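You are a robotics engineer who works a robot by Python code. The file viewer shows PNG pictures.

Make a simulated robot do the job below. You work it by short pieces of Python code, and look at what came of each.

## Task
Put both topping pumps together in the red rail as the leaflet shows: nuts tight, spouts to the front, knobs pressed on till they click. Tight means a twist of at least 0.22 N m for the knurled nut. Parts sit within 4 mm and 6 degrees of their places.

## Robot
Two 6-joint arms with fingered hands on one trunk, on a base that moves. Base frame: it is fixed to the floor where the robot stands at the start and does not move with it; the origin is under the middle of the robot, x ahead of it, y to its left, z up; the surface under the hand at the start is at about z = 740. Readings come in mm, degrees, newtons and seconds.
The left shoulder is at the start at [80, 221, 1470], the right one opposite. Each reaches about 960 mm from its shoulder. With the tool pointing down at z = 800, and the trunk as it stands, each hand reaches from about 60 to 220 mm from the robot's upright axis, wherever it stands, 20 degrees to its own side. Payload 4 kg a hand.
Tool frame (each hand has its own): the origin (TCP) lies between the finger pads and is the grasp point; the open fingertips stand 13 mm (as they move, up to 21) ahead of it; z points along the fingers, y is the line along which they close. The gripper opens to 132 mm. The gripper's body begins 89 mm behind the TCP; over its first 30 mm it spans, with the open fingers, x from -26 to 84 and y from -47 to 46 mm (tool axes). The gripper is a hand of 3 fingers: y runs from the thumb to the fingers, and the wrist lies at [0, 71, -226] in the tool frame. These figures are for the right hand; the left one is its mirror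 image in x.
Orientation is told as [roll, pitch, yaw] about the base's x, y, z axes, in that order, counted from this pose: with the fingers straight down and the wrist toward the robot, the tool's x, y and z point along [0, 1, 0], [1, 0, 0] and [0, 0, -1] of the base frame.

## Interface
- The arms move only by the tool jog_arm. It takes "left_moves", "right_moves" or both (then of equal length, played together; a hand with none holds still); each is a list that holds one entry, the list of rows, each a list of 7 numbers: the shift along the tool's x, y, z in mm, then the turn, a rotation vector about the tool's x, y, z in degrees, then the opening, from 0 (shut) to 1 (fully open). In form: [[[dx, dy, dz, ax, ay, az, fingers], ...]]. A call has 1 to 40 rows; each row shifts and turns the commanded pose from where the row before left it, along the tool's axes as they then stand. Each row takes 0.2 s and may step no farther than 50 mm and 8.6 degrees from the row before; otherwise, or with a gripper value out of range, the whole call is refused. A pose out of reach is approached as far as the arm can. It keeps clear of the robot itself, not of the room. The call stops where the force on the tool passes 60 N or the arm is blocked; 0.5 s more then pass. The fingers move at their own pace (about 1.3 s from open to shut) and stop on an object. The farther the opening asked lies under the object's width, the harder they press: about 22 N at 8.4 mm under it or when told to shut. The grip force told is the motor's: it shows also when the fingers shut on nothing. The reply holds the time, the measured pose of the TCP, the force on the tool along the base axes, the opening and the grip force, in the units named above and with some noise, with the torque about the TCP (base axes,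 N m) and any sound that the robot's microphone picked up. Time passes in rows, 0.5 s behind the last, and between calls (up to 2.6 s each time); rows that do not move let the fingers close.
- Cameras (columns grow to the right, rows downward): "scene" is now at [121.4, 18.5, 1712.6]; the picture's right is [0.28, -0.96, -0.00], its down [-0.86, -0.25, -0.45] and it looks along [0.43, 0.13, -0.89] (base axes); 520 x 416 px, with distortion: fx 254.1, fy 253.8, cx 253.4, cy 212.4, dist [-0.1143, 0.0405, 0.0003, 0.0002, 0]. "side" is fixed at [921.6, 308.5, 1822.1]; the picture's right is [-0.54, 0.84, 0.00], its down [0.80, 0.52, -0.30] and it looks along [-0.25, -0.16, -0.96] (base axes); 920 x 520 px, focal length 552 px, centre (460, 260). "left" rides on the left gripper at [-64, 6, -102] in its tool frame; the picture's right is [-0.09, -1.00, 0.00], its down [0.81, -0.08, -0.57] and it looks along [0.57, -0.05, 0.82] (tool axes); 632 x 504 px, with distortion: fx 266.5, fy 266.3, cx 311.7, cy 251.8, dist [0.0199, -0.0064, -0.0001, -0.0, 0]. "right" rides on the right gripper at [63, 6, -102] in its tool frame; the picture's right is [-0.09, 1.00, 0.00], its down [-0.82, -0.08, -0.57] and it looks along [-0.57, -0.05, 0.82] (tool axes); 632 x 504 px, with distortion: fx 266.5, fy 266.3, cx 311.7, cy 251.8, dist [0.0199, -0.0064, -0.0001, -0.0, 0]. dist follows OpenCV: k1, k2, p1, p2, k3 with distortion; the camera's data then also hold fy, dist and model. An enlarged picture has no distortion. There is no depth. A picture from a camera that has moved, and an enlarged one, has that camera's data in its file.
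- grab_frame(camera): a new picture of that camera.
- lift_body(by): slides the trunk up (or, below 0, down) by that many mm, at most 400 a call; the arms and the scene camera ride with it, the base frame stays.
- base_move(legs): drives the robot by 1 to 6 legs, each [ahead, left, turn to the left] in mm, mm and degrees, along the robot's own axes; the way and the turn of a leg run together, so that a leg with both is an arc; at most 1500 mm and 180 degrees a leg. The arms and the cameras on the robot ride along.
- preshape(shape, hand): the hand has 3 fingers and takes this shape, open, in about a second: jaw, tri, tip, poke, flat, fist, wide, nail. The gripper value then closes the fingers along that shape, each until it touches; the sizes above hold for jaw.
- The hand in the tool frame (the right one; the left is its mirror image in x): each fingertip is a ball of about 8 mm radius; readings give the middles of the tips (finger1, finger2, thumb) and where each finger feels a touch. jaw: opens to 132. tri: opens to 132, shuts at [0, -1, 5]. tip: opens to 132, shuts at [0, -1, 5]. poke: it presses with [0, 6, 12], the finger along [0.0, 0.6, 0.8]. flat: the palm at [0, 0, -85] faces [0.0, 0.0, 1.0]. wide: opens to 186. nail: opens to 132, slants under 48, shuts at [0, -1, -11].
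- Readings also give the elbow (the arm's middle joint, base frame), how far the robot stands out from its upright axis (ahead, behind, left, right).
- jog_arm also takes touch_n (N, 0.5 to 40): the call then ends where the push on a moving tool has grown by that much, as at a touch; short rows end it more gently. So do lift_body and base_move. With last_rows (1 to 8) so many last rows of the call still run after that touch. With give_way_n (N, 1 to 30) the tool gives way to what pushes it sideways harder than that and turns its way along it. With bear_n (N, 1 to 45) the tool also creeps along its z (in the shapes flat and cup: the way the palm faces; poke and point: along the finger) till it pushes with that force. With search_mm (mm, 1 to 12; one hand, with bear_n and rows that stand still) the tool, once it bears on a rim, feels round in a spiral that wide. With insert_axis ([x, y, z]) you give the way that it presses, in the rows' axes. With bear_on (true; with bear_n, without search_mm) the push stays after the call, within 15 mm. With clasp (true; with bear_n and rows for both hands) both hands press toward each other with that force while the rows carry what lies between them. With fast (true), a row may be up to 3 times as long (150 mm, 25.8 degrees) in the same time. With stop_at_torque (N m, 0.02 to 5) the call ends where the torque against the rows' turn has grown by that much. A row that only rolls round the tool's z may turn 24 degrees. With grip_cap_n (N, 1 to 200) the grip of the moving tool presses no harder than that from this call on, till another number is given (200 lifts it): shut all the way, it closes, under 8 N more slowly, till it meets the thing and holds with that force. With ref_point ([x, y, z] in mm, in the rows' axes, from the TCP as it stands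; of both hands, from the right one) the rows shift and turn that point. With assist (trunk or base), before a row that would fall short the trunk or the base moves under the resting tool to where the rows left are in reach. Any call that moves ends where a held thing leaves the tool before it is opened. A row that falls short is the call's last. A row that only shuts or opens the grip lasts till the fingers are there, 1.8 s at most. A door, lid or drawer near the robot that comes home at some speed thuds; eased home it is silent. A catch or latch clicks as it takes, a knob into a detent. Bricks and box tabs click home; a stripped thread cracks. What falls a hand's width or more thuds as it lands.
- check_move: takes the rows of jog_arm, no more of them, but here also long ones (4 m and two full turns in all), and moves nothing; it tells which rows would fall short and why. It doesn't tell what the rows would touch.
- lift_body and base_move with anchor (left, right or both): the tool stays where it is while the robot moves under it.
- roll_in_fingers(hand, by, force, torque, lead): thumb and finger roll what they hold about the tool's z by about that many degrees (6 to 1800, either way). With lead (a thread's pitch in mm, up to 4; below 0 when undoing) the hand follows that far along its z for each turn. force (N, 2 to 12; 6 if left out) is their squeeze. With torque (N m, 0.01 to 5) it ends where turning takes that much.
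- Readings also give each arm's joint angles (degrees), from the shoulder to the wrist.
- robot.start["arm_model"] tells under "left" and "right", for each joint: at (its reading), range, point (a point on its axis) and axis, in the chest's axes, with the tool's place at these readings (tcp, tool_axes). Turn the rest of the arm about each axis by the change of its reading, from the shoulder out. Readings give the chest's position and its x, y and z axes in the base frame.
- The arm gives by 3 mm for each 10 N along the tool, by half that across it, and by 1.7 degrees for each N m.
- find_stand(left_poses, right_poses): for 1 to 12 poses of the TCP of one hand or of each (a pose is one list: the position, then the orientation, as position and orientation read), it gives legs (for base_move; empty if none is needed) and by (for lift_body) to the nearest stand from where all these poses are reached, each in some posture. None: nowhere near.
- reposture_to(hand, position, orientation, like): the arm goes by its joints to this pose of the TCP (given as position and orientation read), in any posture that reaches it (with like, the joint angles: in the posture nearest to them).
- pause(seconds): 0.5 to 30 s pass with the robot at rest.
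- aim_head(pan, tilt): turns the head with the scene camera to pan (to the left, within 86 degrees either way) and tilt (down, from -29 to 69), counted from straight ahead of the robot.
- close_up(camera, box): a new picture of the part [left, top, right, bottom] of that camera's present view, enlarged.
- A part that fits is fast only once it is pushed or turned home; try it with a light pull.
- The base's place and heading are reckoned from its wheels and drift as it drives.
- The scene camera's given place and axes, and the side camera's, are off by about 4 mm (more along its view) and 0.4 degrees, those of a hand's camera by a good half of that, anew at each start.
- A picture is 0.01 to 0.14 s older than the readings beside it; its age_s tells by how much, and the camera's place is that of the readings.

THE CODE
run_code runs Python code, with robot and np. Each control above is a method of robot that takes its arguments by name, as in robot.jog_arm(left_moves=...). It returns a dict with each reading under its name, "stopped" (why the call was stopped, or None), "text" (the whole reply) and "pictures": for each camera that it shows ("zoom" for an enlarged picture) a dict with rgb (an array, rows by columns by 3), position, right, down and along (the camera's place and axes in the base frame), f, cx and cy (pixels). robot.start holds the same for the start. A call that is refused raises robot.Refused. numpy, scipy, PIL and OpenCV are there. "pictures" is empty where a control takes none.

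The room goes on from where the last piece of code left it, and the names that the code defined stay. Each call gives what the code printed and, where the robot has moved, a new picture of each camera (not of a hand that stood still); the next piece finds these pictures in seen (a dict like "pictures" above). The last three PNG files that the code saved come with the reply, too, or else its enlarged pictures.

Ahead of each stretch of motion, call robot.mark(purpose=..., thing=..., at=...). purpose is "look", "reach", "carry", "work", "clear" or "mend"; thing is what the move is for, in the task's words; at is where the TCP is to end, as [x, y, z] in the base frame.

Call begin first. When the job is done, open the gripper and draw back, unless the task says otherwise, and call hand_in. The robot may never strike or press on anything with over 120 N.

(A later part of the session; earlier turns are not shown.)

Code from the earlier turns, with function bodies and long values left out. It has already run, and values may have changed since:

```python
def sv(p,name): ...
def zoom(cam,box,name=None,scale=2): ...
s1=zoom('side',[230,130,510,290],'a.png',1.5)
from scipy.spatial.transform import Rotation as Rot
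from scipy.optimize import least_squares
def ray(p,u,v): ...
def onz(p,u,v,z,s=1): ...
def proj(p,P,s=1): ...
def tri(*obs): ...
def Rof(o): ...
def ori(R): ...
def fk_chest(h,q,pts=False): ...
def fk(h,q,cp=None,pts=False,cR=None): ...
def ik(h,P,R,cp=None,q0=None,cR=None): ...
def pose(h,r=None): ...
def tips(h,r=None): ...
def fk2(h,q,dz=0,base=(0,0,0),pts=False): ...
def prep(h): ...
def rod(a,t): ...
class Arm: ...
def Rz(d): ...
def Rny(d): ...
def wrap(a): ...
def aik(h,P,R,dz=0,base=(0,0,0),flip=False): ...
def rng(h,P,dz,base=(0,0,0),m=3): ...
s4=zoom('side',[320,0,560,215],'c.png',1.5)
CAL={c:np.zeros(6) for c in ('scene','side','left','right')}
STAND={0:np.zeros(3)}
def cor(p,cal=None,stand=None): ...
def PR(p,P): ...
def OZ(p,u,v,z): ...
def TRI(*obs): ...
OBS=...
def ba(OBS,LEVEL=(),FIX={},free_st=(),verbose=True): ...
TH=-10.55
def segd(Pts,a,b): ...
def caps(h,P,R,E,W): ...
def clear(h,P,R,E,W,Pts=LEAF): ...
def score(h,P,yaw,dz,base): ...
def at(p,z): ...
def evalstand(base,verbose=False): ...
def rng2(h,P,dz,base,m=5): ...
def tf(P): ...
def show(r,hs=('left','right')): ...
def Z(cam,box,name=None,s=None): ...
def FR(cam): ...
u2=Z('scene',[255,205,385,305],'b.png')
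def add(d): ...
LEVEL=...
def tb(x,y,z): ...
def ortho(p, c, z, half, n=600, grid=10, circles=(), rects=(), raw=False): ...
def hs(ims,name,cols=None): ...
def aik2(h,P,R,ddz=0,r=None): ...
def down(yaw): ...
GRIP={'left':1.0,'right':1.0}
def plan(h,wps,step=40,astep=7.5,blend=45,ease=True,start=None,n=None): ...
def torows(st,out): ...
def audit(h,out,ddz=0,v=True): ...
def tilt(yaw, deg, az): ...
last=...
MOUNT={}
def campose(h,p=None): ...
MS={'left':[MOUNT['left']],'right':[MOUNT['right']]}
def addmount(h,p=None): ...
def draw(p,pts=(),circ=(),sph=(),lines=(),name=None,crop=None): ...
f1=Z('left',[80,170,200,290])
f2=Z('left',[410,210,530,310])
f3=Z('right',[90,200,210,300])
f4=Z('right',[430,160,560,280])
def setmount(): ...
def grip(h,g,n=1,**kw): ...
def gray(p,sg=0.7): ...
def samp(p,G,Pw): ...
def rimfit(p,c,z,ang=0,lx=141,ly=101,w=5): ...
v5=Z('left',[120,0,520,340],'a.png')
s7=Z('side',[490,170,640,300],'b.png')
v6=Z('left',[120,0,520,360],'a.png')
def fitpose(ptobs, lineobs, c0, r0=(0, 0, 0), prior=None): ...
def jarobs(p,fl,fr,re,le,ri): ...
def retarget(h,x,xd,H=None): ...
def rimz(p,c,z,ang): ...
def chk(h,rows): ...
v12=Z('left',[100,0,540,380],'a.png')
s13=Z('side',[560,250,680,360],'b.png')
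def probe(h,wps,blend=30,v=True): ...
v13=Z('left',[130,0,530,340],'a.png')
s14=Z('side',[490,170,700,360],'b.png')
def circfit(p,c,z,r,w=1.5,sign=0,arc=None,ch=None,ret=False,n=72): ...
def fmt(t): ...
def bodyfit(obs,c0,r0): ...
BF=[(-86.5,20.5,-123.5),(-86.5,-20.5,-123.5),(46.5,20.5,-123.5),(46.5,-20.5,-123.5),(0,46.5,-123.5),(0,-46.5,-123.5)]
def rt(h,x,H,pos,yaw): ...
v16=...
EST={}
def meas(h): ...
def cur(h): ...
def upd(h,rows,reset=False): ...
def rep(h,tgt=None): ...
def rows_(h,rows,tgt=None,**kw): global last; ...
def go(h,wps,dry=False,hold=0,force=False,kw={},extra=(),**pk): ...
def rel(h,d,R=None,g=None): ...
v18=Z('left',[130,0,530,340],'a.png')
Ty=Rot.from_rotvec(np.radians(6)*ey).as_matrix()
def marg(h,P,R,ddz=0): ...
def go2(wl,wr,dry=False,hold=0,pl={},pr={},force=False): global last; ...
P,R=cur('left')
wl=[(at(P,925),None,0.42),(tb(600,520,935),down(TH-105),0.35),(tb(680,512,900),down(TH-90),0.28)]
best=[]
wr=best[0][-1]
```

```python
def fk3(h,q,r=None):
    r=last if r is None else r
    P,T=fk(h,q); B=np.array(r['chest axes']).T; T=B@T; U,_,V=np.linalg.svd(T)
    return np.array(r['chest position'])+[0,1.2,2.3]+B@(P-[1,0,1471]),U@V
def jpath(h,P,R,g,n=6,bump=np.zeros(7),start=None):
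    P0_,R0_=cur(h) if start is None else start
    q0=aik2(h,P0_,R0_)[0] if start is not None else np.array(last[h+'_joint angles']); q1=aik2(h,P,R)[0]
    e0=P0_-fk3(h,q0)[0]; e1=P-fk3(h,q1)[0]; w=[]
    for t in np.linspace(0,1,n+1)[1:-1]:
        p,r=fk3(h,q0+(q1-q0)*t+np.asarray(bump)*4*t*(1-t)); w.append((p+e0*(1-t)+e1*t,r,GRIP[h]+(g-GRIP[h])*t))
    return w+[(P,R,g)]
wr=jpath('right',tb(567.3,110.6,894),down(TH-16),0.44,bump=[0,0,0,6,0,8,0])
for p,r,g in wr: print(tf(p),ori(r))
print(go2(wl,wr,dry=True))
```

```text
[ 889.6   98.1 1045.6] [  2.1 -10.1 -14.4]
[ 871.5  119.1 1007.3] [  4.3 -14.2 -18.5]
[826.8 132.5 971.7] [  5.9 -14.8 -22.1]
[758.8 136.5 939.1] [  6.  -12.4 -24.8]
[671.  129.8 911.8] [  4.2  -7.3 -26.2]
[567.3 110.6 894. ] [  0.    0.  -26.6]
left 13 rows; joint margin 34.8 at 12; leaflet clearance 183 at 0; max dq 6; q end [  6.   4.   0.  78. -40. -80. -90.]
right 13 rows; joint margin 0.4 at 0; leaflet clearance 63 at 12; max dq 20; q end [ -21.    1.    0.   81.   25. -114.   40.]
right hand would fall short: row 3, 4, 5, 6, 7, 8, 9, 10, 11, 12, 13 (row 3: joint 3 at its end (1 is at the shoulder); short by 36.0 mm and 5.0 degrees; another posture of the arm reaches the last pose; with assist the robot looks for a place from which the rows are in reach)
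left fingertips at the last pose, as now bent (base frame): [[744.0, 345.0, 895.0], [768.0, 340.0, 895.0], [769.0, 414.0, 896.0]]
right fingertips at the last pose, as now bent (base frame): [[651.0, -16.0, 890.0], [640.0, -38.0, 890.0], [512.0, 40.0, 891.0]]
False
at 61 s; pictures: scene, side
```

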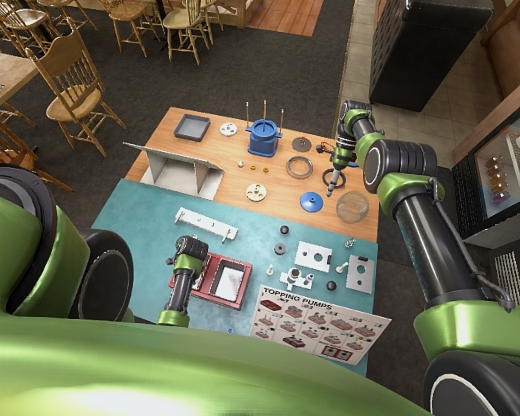

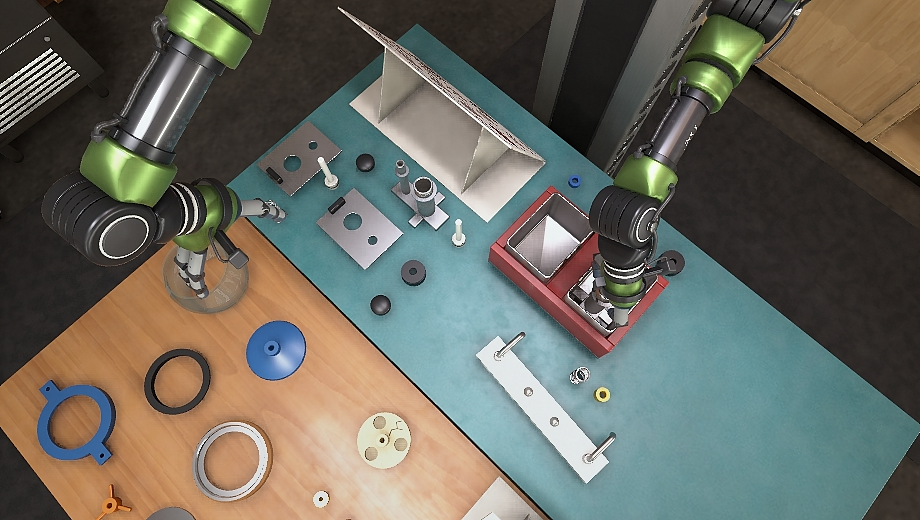

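```python
Pi=tb(690,122,925); Ri=tilt(TH-16,9,TH+20); qi=aik2('right',Pi,Ri)[0]; print(qi,marg('right',Pi,Ri))
robot.mark(purpose='reach',thing='second pump body',at=tb(567.3,110.6,861).tolist())
last=robot.reposture_to(hand='right',position=Pi.tolist(),orientation=ori(Ri).tolist(),like=qi.tolist())
EST['right']=meas('right'); rep('right',Pi); print(last['right_joint angles'],last['trunk travel left (down, up)'],tf(meas('left')[0]-cur('left')[0]))
w1=Z('right',[0,0,632,420])
wr=[(tb(620,115,903),tilt(TH-16,4,TH+20),0.55),(tb(567.3,110.6,894),down(TH-16),0.44)]
go2(wl,wr)
w2=Z('right',[110,0,510,340],'a.png'); s19=Z('side',[490,170,700,360],'b.png')
```

```text
[ -16.8   13.5    0.    71.8   22.2 -110.    34. ] (5, 158)
t 64.9 stopped None
  right [699.5, -5.8, 924.5] [5.0, -7.2, -26.9] F [-0.5, -0.1, -0.1] T [0.03, 0.03, 0.03] w 132.0 gf 0.1
  est [688.2 122.3 924.1] [  5.   -7.2 -26.8] err [-1.8  0.3 -0.9] cam-est [-0.5 -0.  -0.4] tips [[12.1, 74.8, 4.7], [-12.7, 73.8, 4.6], [0.0, -74.9, 4.5]]
[-16.9, 13.6, 0.0, 71.7, 22.1, -110.2, 34.2] [-832.0, 8.0] [-0.8  0.  -0.4]
left 9 rows; joint margin 34.5 at 8; leaflet clearance 187 at 0; max dq 8; q end [  6.   4.   0.  78. -40. -81. -90.]
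right 9 rows; joint margin 1.0 at 8; leaflet clearance 63 at 8; max dq 2; q end [ -21.    1.    0.   81.   25. -114.   40.]
t 67.2 stopped None
  left [762.0, 378.7, 900.0] [-0.2, -0.1, -100.6] F [-0.3, 0.1, -1.1] T [0.02, 0.01, 0.0] w 35.1 gf 0.0
  > left joints allow a turn about the tool's z of: [70.0, -80.0]
  > right joints allow a turn about the tool's z of: [130.0, 0.0]
  est [679.8 511.6 899.9] [  -0.2   -0.1 -100.6] err [-0.2 -0.4 -0.1] cam-est [-0.2 -0.6 -0.2] tips [[-12.0, 27.3, 6.9], [11.7, 25.5, 6.0], [-0.3, -27.1, 3.9]]
t 67.2 stopped None
  right [577.2, 3.8, 894.4] [0.3, -0.1, -26.6] F [-1.1, 0.1, -0.5] T [-0.01, 0.01, -0.03] w 56.0 gf 0.0
  > left joints allow a turn about the tool's z of: [70.0, -80.0]
  > right joints allow a turn about the tool's z of: [130.0, 0.0]
  est [567.  110.1 894.5] [  0.2  -0.1 -26.5] err [-0.3 -0.5  0.5] cam-est [-0.   0.3  0.5] tips [[12.2, 35.4, 4.6], [-12.2, 35.7, 5.2], [-0.9, -36.4, 3.7]]
at 67 s; pictures: scene, right, left, side, a.png, b.png
```

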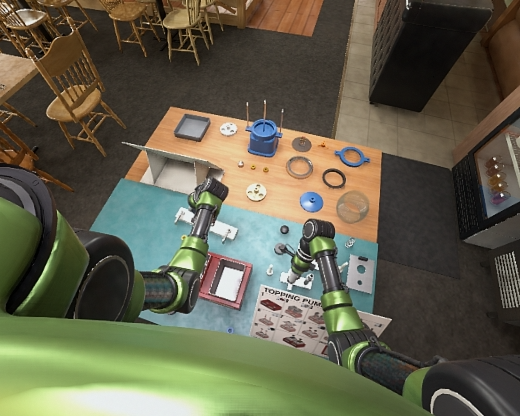

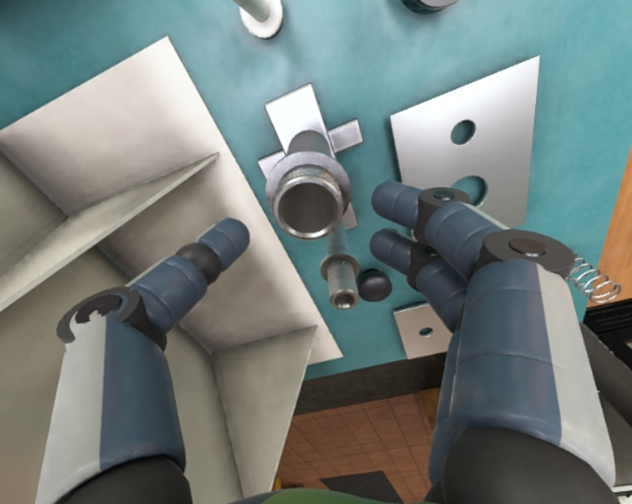

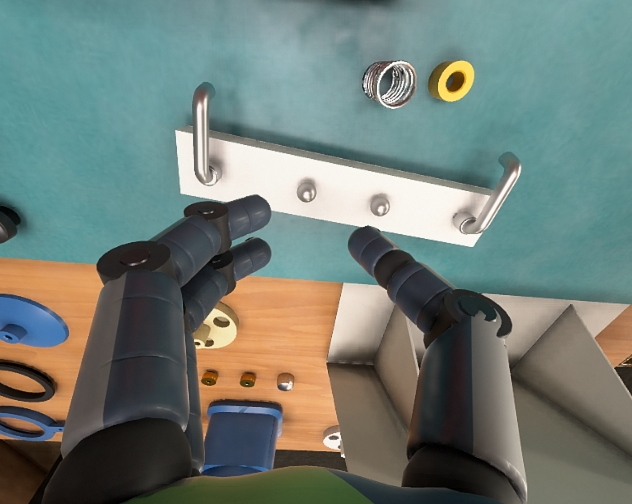

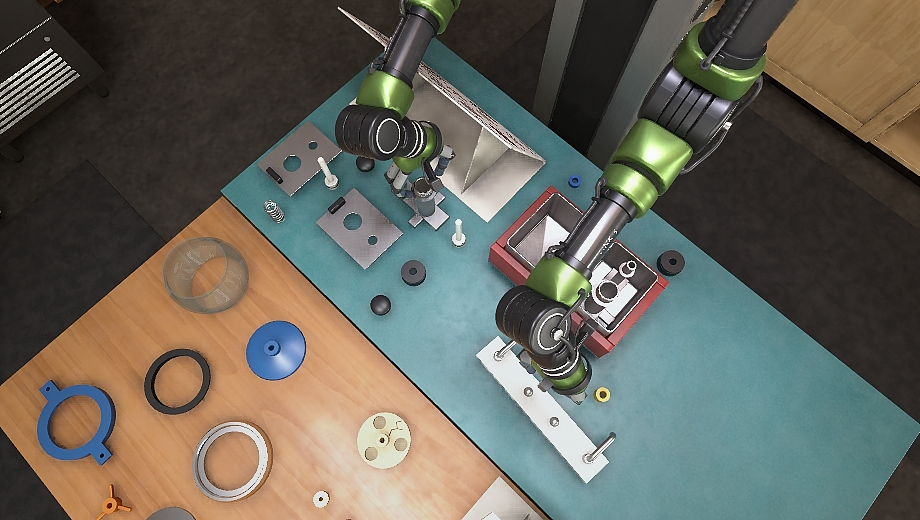

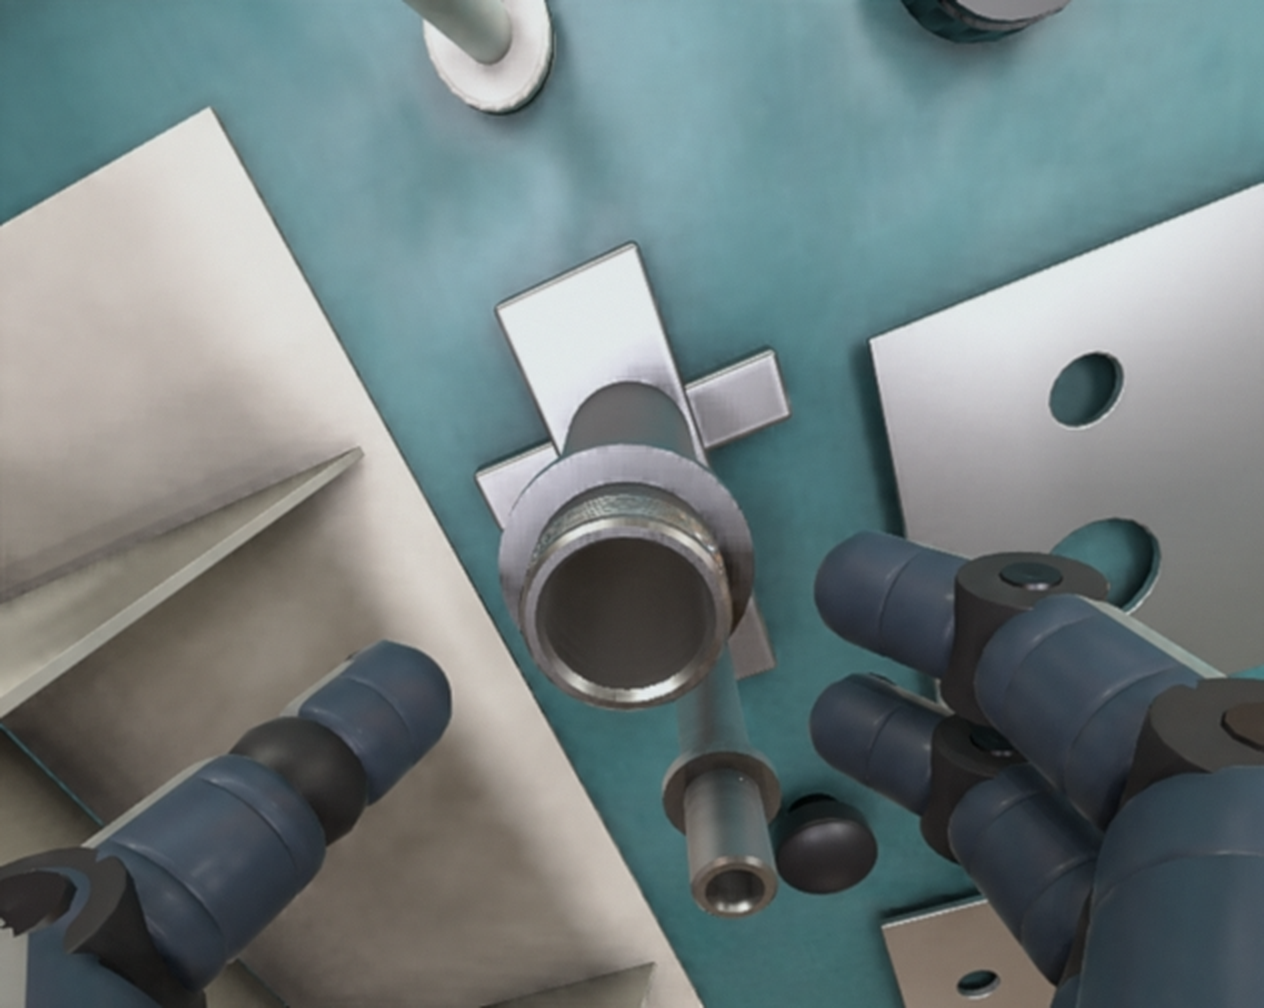

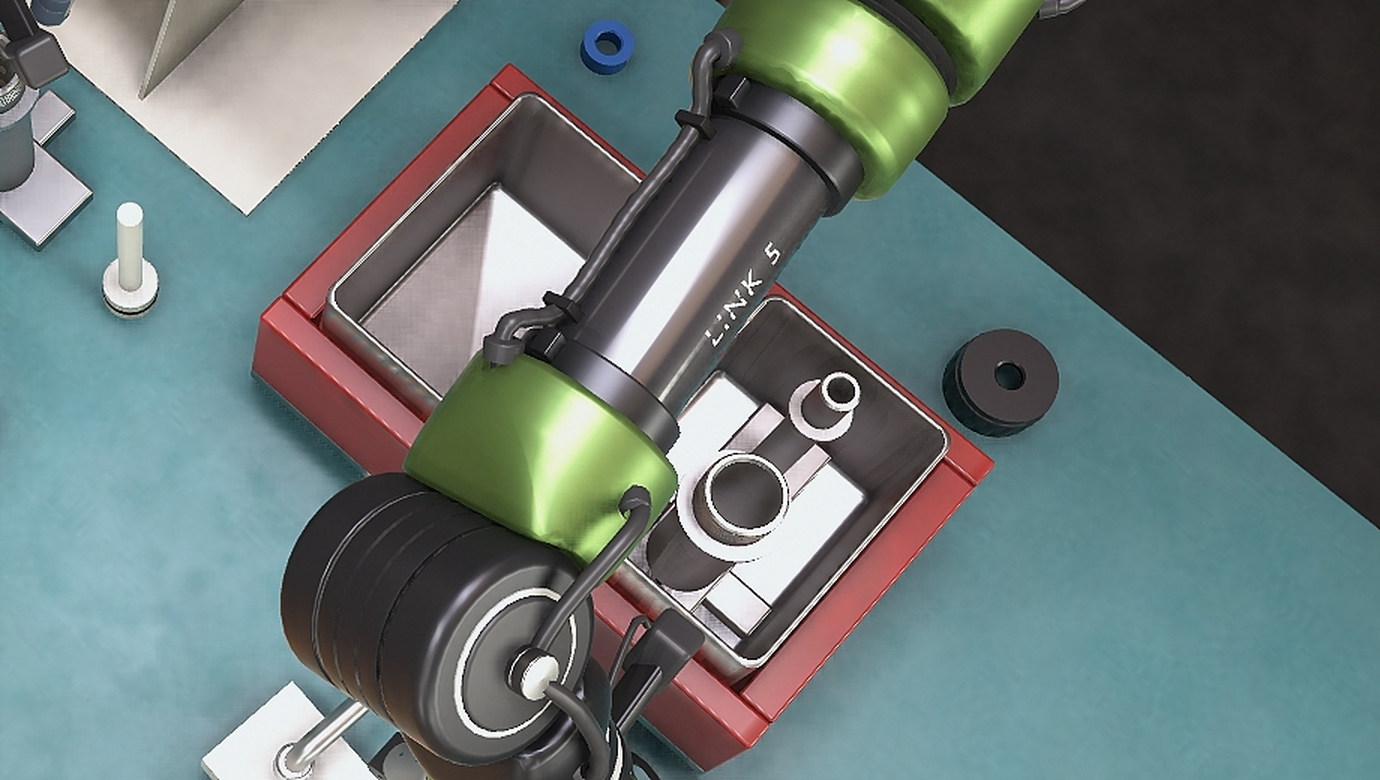

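```python
setmount(); print({h:(MOUNT[h][0],len(MS[h])) for h in MS})
v19=Z('left',[160,30,540,270],'a.png')
TIPOBS=[(w2,[12.1,35.6,4.9],0,[(815,590),(865,532),(832,548),(840,632)]),(w2,[-12.1,35.6,4.9],0,[(810,722),(855,675),(825,690),(830,760)]),(w2,[0,-36.4,3.9],1,[(452,697),(385,641),(430,655),(440,735)]),
(v13,[-12.1,36.3,4.9],0,[(394,620),(345,568),(380,585),(380,655)]),(v13,[12,36.3,5.0],0,[(397,738),(355,699),(385,712),(385,770)]),(v13,[0,-36.4,3.9],1,[(738,725),(800,672),(758,686),(748,762)]),
(f1,[-12.2,73.7,4.9],0,[(640,122),(836,280),(780,180),(820,370)]),(f1,[12.2,73.7,4.9],0,[(760,508),(916,650),(870,555)]),(f2,[0,-75,4],1,[(354,440),(560,248),(410,305)]),
(f3,[0,-75,4],1,[(540,246),(808,480),(740,320)]),(f4,[12.2,74.2,4.8],0,[(370,250),(600,88),(440,140)]),(f4,[-12.2,74.2,4.8],0,[(274,660),(340,555),(470,516)])]
add({'lA4':[(w2,871,342)],'lAsm':[(w2,1086,391)],'cylR':[(w2,627,613)],'tubeR':[(w2,734,886)],'lB4':[(w2,884,927)],'lBsm':[(w2,979,983)],
 'cylL':[(v13,573,617)],'tubeL':[(v13,341,332)],'nutL':[(v13,703,708),(s13,1064,81)],'railFL':[(v12,946,89),(v13,553,964),(s13,1040,233)],'railFR':[(v5,289,15),(v6,302,27),(s14,510,63)],'railBL':[(v5,1198,800),(v6,1179,776),(v16,903,552),(v18,1046,719)],
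 'yellow':[(v16,1012,540),(v18,1150,662)],'leafB':[(w2,210,108),(s7,224,314)],'bRC1':[(w2,634,246),(s1,1012,488)],'bRC2':[(w2,499,308),(s1,1076,423),(u2,199,583)]})
from scipy.sparse import lil_matrix
def ba2(OBS,LEVEL,free_st=(0,)):
    names=list(OBS); cams=list(CAL); ns=len(free_st)
    X0=[TRI(*OBS[n])[0] for n in names]; pics={}; shots={}
    for i,n in enumerate(names):
        for p,u,v in OBS[n]:
            pics.setdefault(id(p),[p,[],[]]); pics[id(p)][1].append(i); pics[id(p)][2].append((u,v))
            if p['cam']!='side': shots.setdefault((p['cam'],*np.round(p['position'],1)),len(shots))
    o1=24+3*ns; o2=o1+2; o3=o2+6*len(shots)
    x0=np.r_[np.concatenate([CAL[c] for c in cams]),np.concatenate([STAND[s] for s in free_st]),8,8.7,np.zeros(6*len(shots)),np.ravel(X0)]
    sig={'scene':[3,3,5,.3,.3,.3],'side':[3,3,5,.3,.3,.3],'left':[2,2,3,.25,.25,.25],'right':[2,2,3,.25,.25,.25]}
    def res(x,rep=False):
        cal={c:x[6*i:6*i+6] for i,c in enumerate(cams)}; st=dict(STAND)
        for j,s in enumerate(free_st): st[s]=x[24+3*j:27+3*j]
        X=x[o3:].reshape(-1,3); SH=x[o2:o3].reshape(-1,6); r=[]
        for p,ii,uv in pics.values():
            c2=dict(cal)
            if p['cam']!='side': c2[p['cam']]=cal[p['cam']]+SH[shots[(p['cam'],*np.round(p['position'],1))]]
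            q=cor(p,c2,st); e=proj(q,X[ii],p['s'])-np.array(uv); k=((X[ii]-q['position'])@q['along'])/(p['f']*p['s'])
            sg=np.sqrt((1.3*p['s']/2*k)**2+0.3**2); r.append((e*(k/sg)[:,None]).ravel())
            if rep:
                for i,ee,kk in zip(ii,e,k):
                    if np.linalg.norm(ee)*kk>1.0: print('  resid',names[i],p['cam'],np.round(ee*kk,1))
        for p,tip,k,uvs in TIPOBS:
            h=p['cam']; C=MOUNT[h][1]; pos=MOUNT[h][0]+C@cal[h][:3]; C=C@Rot.from_rotvec(np.radians(cal[h][3:])).as_matrix()
            d=np.array([[(u/2-p['cx'])/p['f'],(v/2-p['cy'])/p['f'],1] for u,v in uvs])@C.T; d/=np.linalg.norm(d,axis=1)[:,None]
            e=np.linalg.norm(np.cross(np.array(tip)-pos,d),axis=1)-x[o1+k]; r.append(e/0.6)
            if rep: print('  tip',h,np.round(e,1))
        for c in cams: r.append(cal[c]/sig[c])
        for s in free_st: r.append(st[s]/[15,15,1.5])
        r.append((SH/[.8,.8,.8,.08,.08,.08]).ravel())
        for L in LEVEL:
            z=X[[names.index(n) for n in L if n in names],2]; r.append((z-z.mean())/0.3)
        return np.concatenate(r)
    s=least_squares(res,x0,loss='soft_l1',f_scale=2,max_nfev=15); x=s.x
    for i,c in enumerate(cams): CAL[c]=x[6*i:6*i+6].copy(); print(c,np.round(CAL[c],2).tolist())
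    for j,k in enumerate(free_st): STAND[k]=x[24+3*j:27+3*j].copy()
    res(x,True); print(STAND,'radii',x[o1:o2],'cost',s.cost)
    return dict(zip(names,x[o3:].reshape(-1,3)))
X=ba2(OBS,LEVEL)
for n in ('lA1','lA4','nutR','nutL','ballR','ballL','rack3','railBL','railFR','divFL','divBR','cylL','cylR','tubeR','yellow','blue','leafB'): print(n,tf(X[n]))
```

```text
{'left': (array([ -63.5,    5.3, -102.1]), 26), 'right': (array([  64.1,    6.5, -102.1]), 4)}
scene [0.26, 0.91, -0.7, 0.11, -0.06, 0.17]
side [0.85, -0.59, -1.11, 0.41, -0.04, 0.03]
left [0.32, -3.12, -4.14, 0.05, 0.01, -0.16]
right [0.77, 1.36, 4.04, 0.06, 0.04, 0.01]
  resid tubeR scene [0.9 0.7]
  resid railFR scene [-1.3  0.2]
  resid rack1 scene [-0.4  1. ]
  resid railBL scene [ 0.7 -1. ]
  tip right [ 0.  -0.7 -0.3  0.1]
  tip right [-0.   0.4  0.2 -0.8]
  tip right [0.3 0.1 0.3 0.1]
  tip left [ 0.3 -0.3  0.1  0.2]
  tip left [ 0.1  0.6  0.6 -1.1]
  tip left [0.3 0.  0.2 0.5]
  tip left [-0.4 -0.1 -0.6  0.7]
  tip left [ 0.6 -0.6 -0.3]
  tip left [-0.1 -0.3 -0.3]
  tip right [-0.  -0.2 -0.9]
  tip right [ 0.5 -0.4 -0. ]
  tip right [0.3 0.2 0.6]
{0: array([-0.7, -1.1, -0.1]), 1: array([0., 0., 0.])} radii [7.8 9. ] cost 52.8717550966576
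lA1 [747.2 110.2 751.2]
lA4 [638.6 111.1 751.2]
nutR [685.1 187.4 764.6]
nutL [313.1 553.  764.6]
ballR [705.5 509.3 773.2]
ballL [713.2 578.4 773.2]
rack3 [665.8 398.3 765.2]
railBL [562.2 567.  834.3]
railFR [385.8 279.3 834.3]
divFL [401.3 441.4 834.3]
divBR [547.2 405.6 834.3]
cylL [303.6 456.4 866.9]
cylR [567. 110. 867.]
tubeR [566.7  49.4 876.4]
yellow [612.1 614.4 761.5]
blue [303.4 294.1 752.6]
leafB [499.1 219.9 743.6]
at 67 s; pictures: a.png
```

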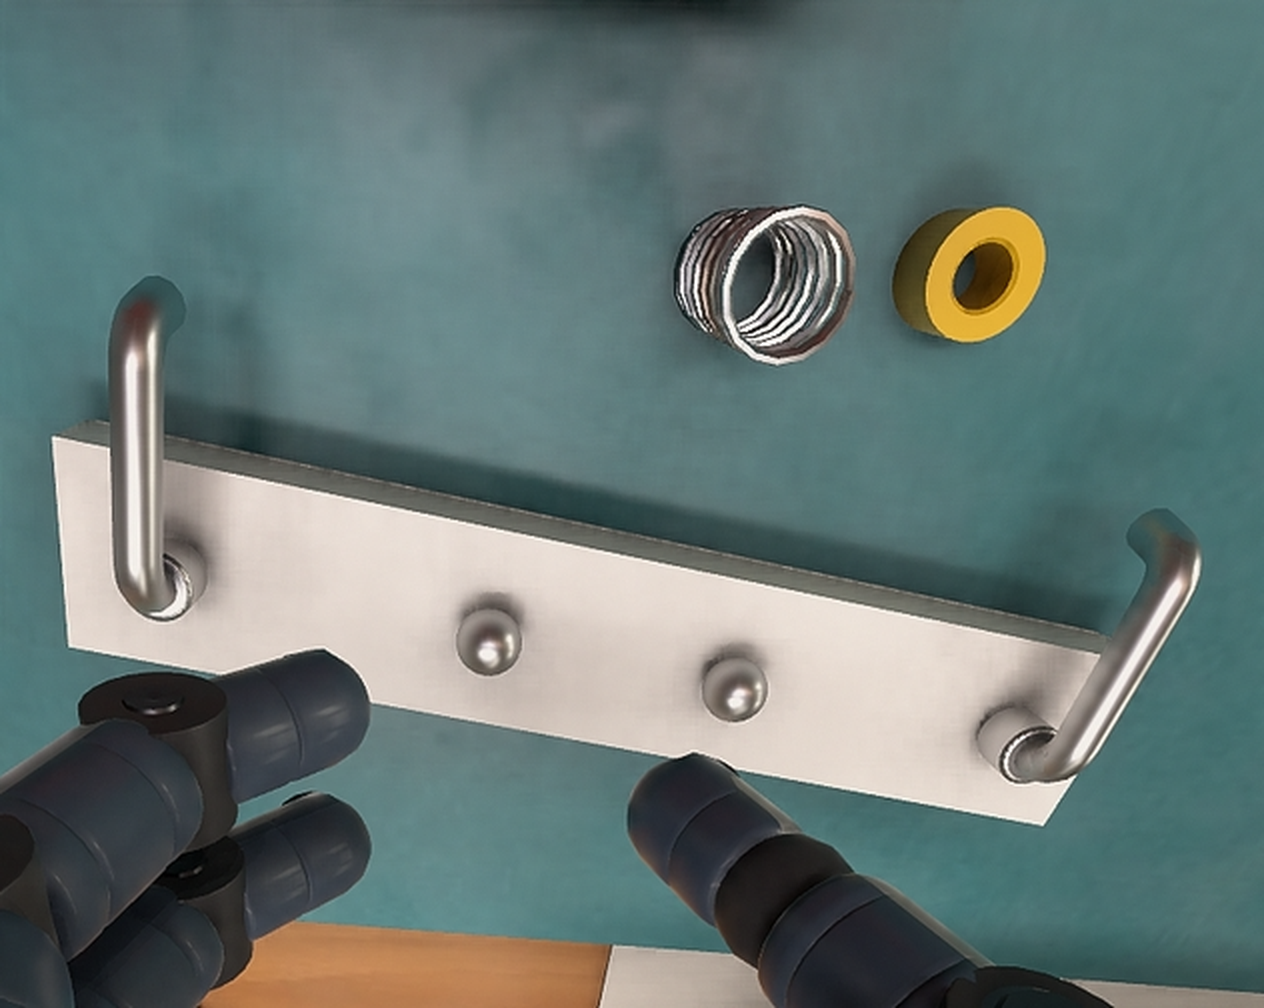

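```python
x0,Wf=bodyfit([(w2,dict(cyl=(627,613),tube=(734,886),pCB=(634,246),pCF=(499,308),xB2=(770,353),xB1=(788,414),xF2=(477,475)))],(567,110,867),(0,0,89))
R=down(TH-16); C=tb(567.0,110.0,0)
go('right',[(at(C,860.8)-1.3*R[:,1],R,0.44)],step=14,hold=1,extra=[[0,0,0,0,0,0,0.0]])
robot.mark(purpose='carry',thing='second pump body',at=tb(494,350.5,878).tolist())
P,R=cur('right')
go('right',[(P+[0,0,18],down(TH-19))],step=7,hold=2)
w3=Z('right',[110,0,510,340],'a.png'); s20=Z('side',[370,140,470,240],'b.png')
```

```text
pose [566.7 110.1 867.5  -0.1   0.6  90. ] euler [ 0.3  0.4 90. ] rms 0.37
right 5 rows; joint margin 1.8 at 0; leaflet clearance 62 at 1; max dq 2; q end [ -21.    2.    0.   74.   24. -109.   38.]
t 70.5 stopped None
  right [578.3, 4.3, 861.1] [0.2, 0.0, -26.6] F [0.7, 0.6, -0.3] T [0.0, -0.04, -0.01] w 29.7 gf 20.6
  > right_touch: [[8.1, 16.3, 5.2], [-10.4, 16.4, 6.0], [-0.3, -17.9, 2.4]]
  > right joints allow a turn about the tool's z of: [130.0, -220.0]
  est [566.1 110.3 860.7] [  0.    0.  -26.6] err [ 0.4 -0.1 -0.1] cam-est [ 0.1 -0.4 -0.8] tips [[11.8, 18.8, 5.7], [-12.4, 22.2, 4.9], [0.4, -23.7, 2.4]]
right 5 rows; joint margin 4.5 at 4; leaflet clearance 62 at 4; max dq 1; q end [ -20.    1.    0.   78.   26. -110.   42.]
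t 72.1 stopped None
  right [577.4, 4.5, 879.8] [0.3, 0.2, -29.5] F [-0.3, 0.4, -2.7] T [0.05, -0.01, -0.03] w 29.2 gf 22.3
  > right_touch: [[8.4, 13.3, 4.1], [-10.5, 18.2, 5.0], [-1.4, -16.9, 2.5]]
  > right joints allow a turn about the tool's z of: [120.0, -10.0]
  est [566.2 110.4 878.8] [  0.1   0.1 -29.5] err [0.1 0.2 0.1] cam-est [-0.4  1.1 -0.6] tips [[12.1, 16.2, 3.8], [-11.5, 23.3, 5.1], [0.3, -22.7, 2.3]]
at 72 s; pictures: scene, right, side, a.png, b.png
```

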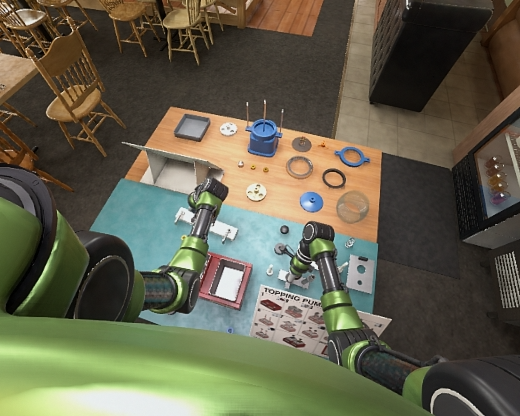

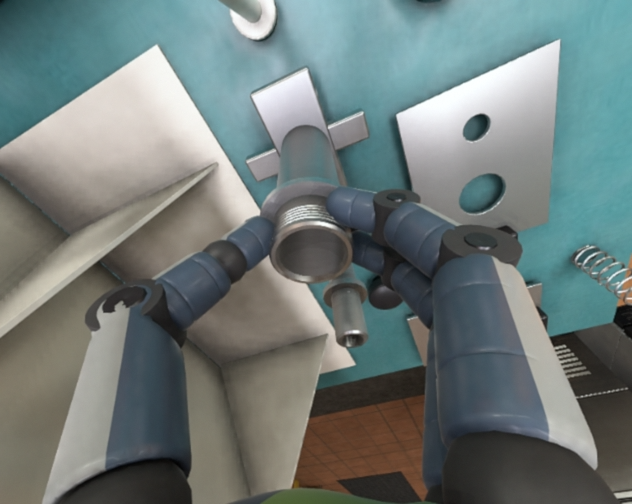

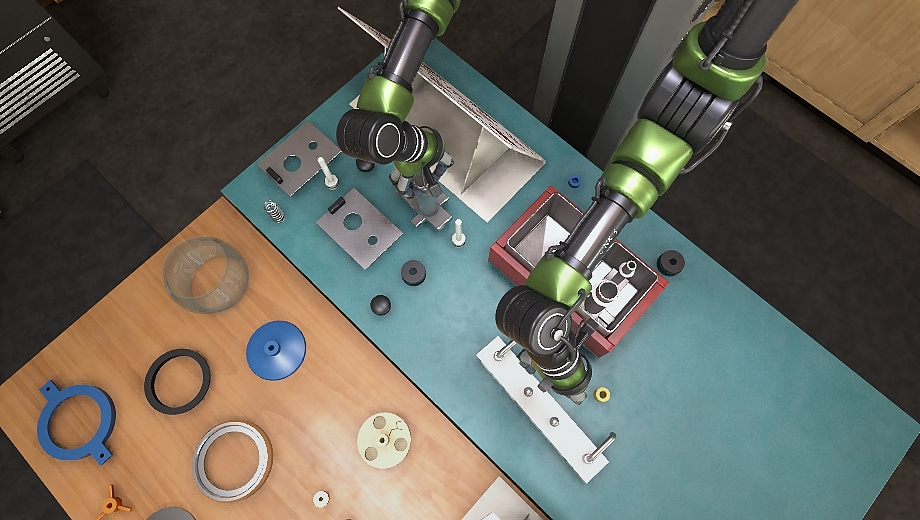

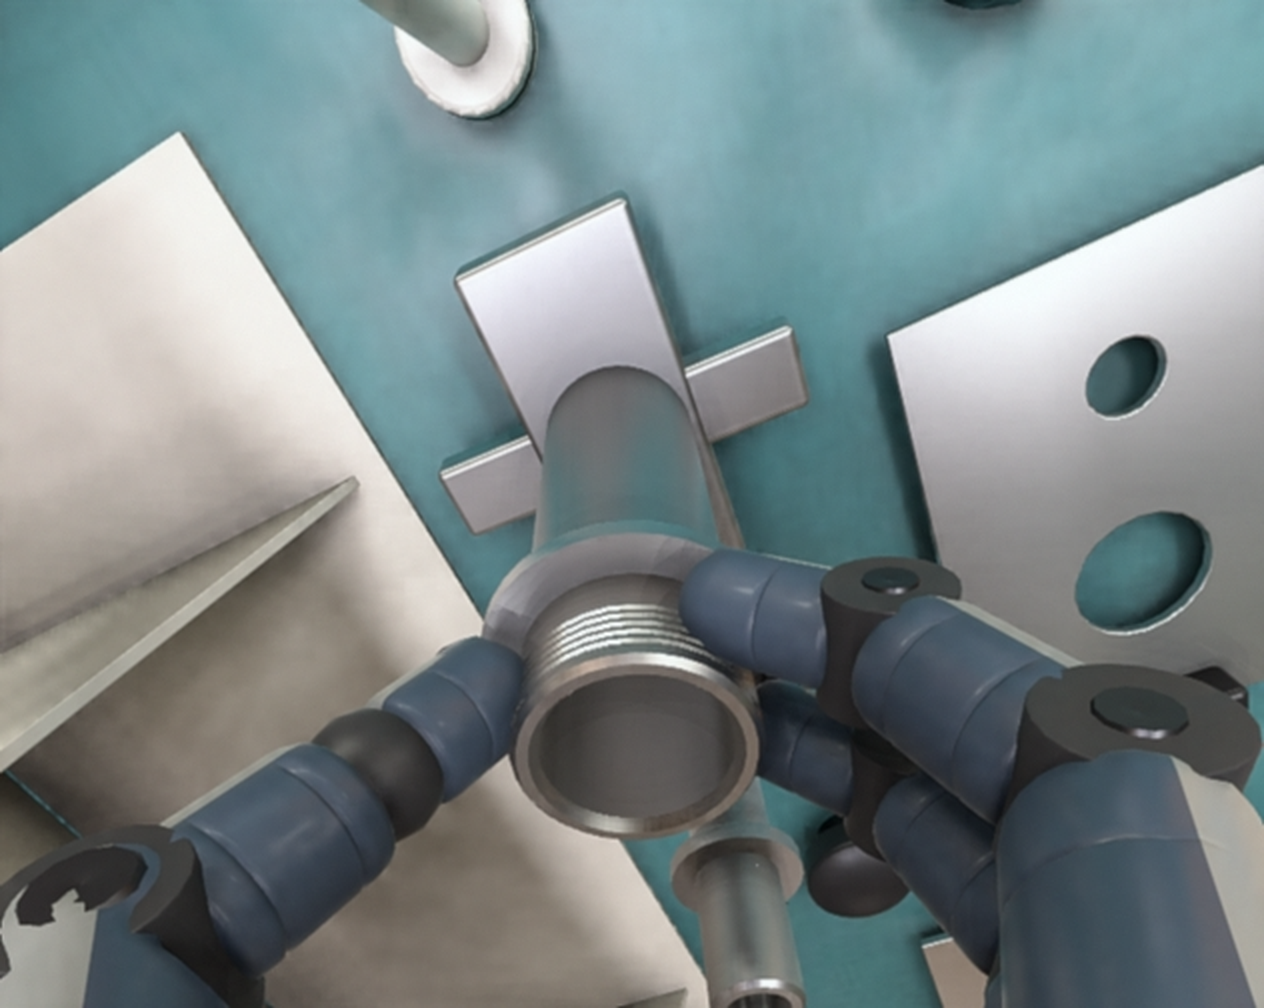

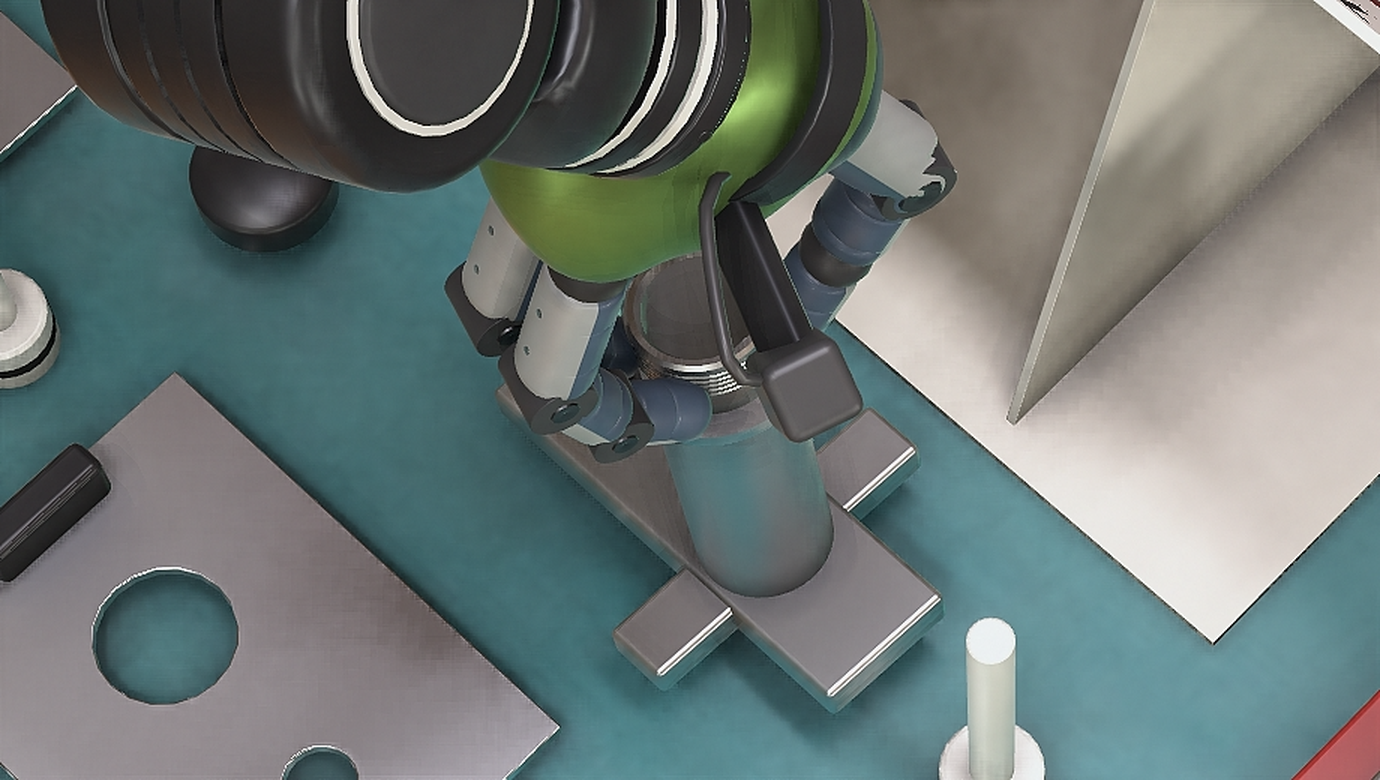

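```python
oh=(w3,dict(cyl=(636,745),pCB=(625,201),pCF=(458,281),xB2=(790,330),xB1=(806,401),xF2=(442,476),xF1=(475,531)))
x1,Wf=bodyfit([oh],(567,110,885),(0,0,89))
x1,Wf=bodyfit([oh,(s20,dict(pCB=(830,695),pCF=(940,595),xB2=(660,674),xB1=(615,632),xF2=(915,449),xF1=(870,407),pTB=(499,387)))],(567,110,885),(0,0,89)); print(Wf(BF)); print(last['right_mean force'])
```

```text
pose [564.6 105.7 882.7   5.3  -6.5  87.1] euler [-0.6 -7.6 87.2] rms 0.12
pose [565.3 107.3 885.4   4.6  -5.6  87.1] euler [-0.5 -6.5 87.3] rms 0.52
[[542.5  36.4 752.7]
 [583.5  34.4 753. ]
 [548.8 168.4 767.8]
 [589.7 166.4 768.1]
 [520.6 123.5 762.3]
 [613.5 119.  763.1]]
[0.15, 0.3, -3.49]
at 72 s; pictures: none, as the robot has not moved
```

```python
xB=np.array([565.3,107.0,884.6,4.9,-6.0,87.1]); HB=cur('right')
wps=[rt('right',xB,HB,(580,112,1000),42),rt('right',xB,HB,(560,230,1008),20),rt('right',xB,HB,(494.2,350.5,998),-0.2)]
ok=go('right',wps,blend=25,step=28,astep=6,dry=True)
if ok:
    go('right',wps,blend=25,step=28,astep=6)
    w4=Z('right',[110,0,510,370],'a.png'); s21=Z('side',[480,160,630,290],'b.png'); u11=Z('scene',[190,245,270,325],'c.png')
```

```text
right 19 rows; joint margin 3.8 at 2; leaflet clearance 64 at 0; max dq 7; q end [-55.   2.   0.  97.  18. -64. 161.]
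right 19 rows; joint margin 3.8 at 2; leaflet clearance 64 at 0; max dq 7; q end [-55.   2.   0.  97.  18. -64. 161.]
t 76.5 stopped None
  right [555.2, 253.2, 992.9] [-6.8, -1.6, -116.8] F [-0.2, -0.7, -4.0] T [-0.03, -0.12, -0.02] w 29.1 gf 22.0
  > right_touch: [[8.0, 12.9, 5.6], [-10.0, 18.8, 4.9], [-0.6, -16.3, 2.3]]
  > right joints allow a turn about the tool's z of: [0.0, 0.0]
  est [498.  350.4 992.3] [  -6.8   -1.5 -116.8] err [1.  0.5 0.5] cam-est [-0.6  0.3 -0.1] tips [[12.1, 16.2, 3.8], [-11.5, 23.3, 5.1], [0.3, -22.7, 2.3]]
at 77 s; pictures: scene, right, side, a.png, b.png, c.png
```

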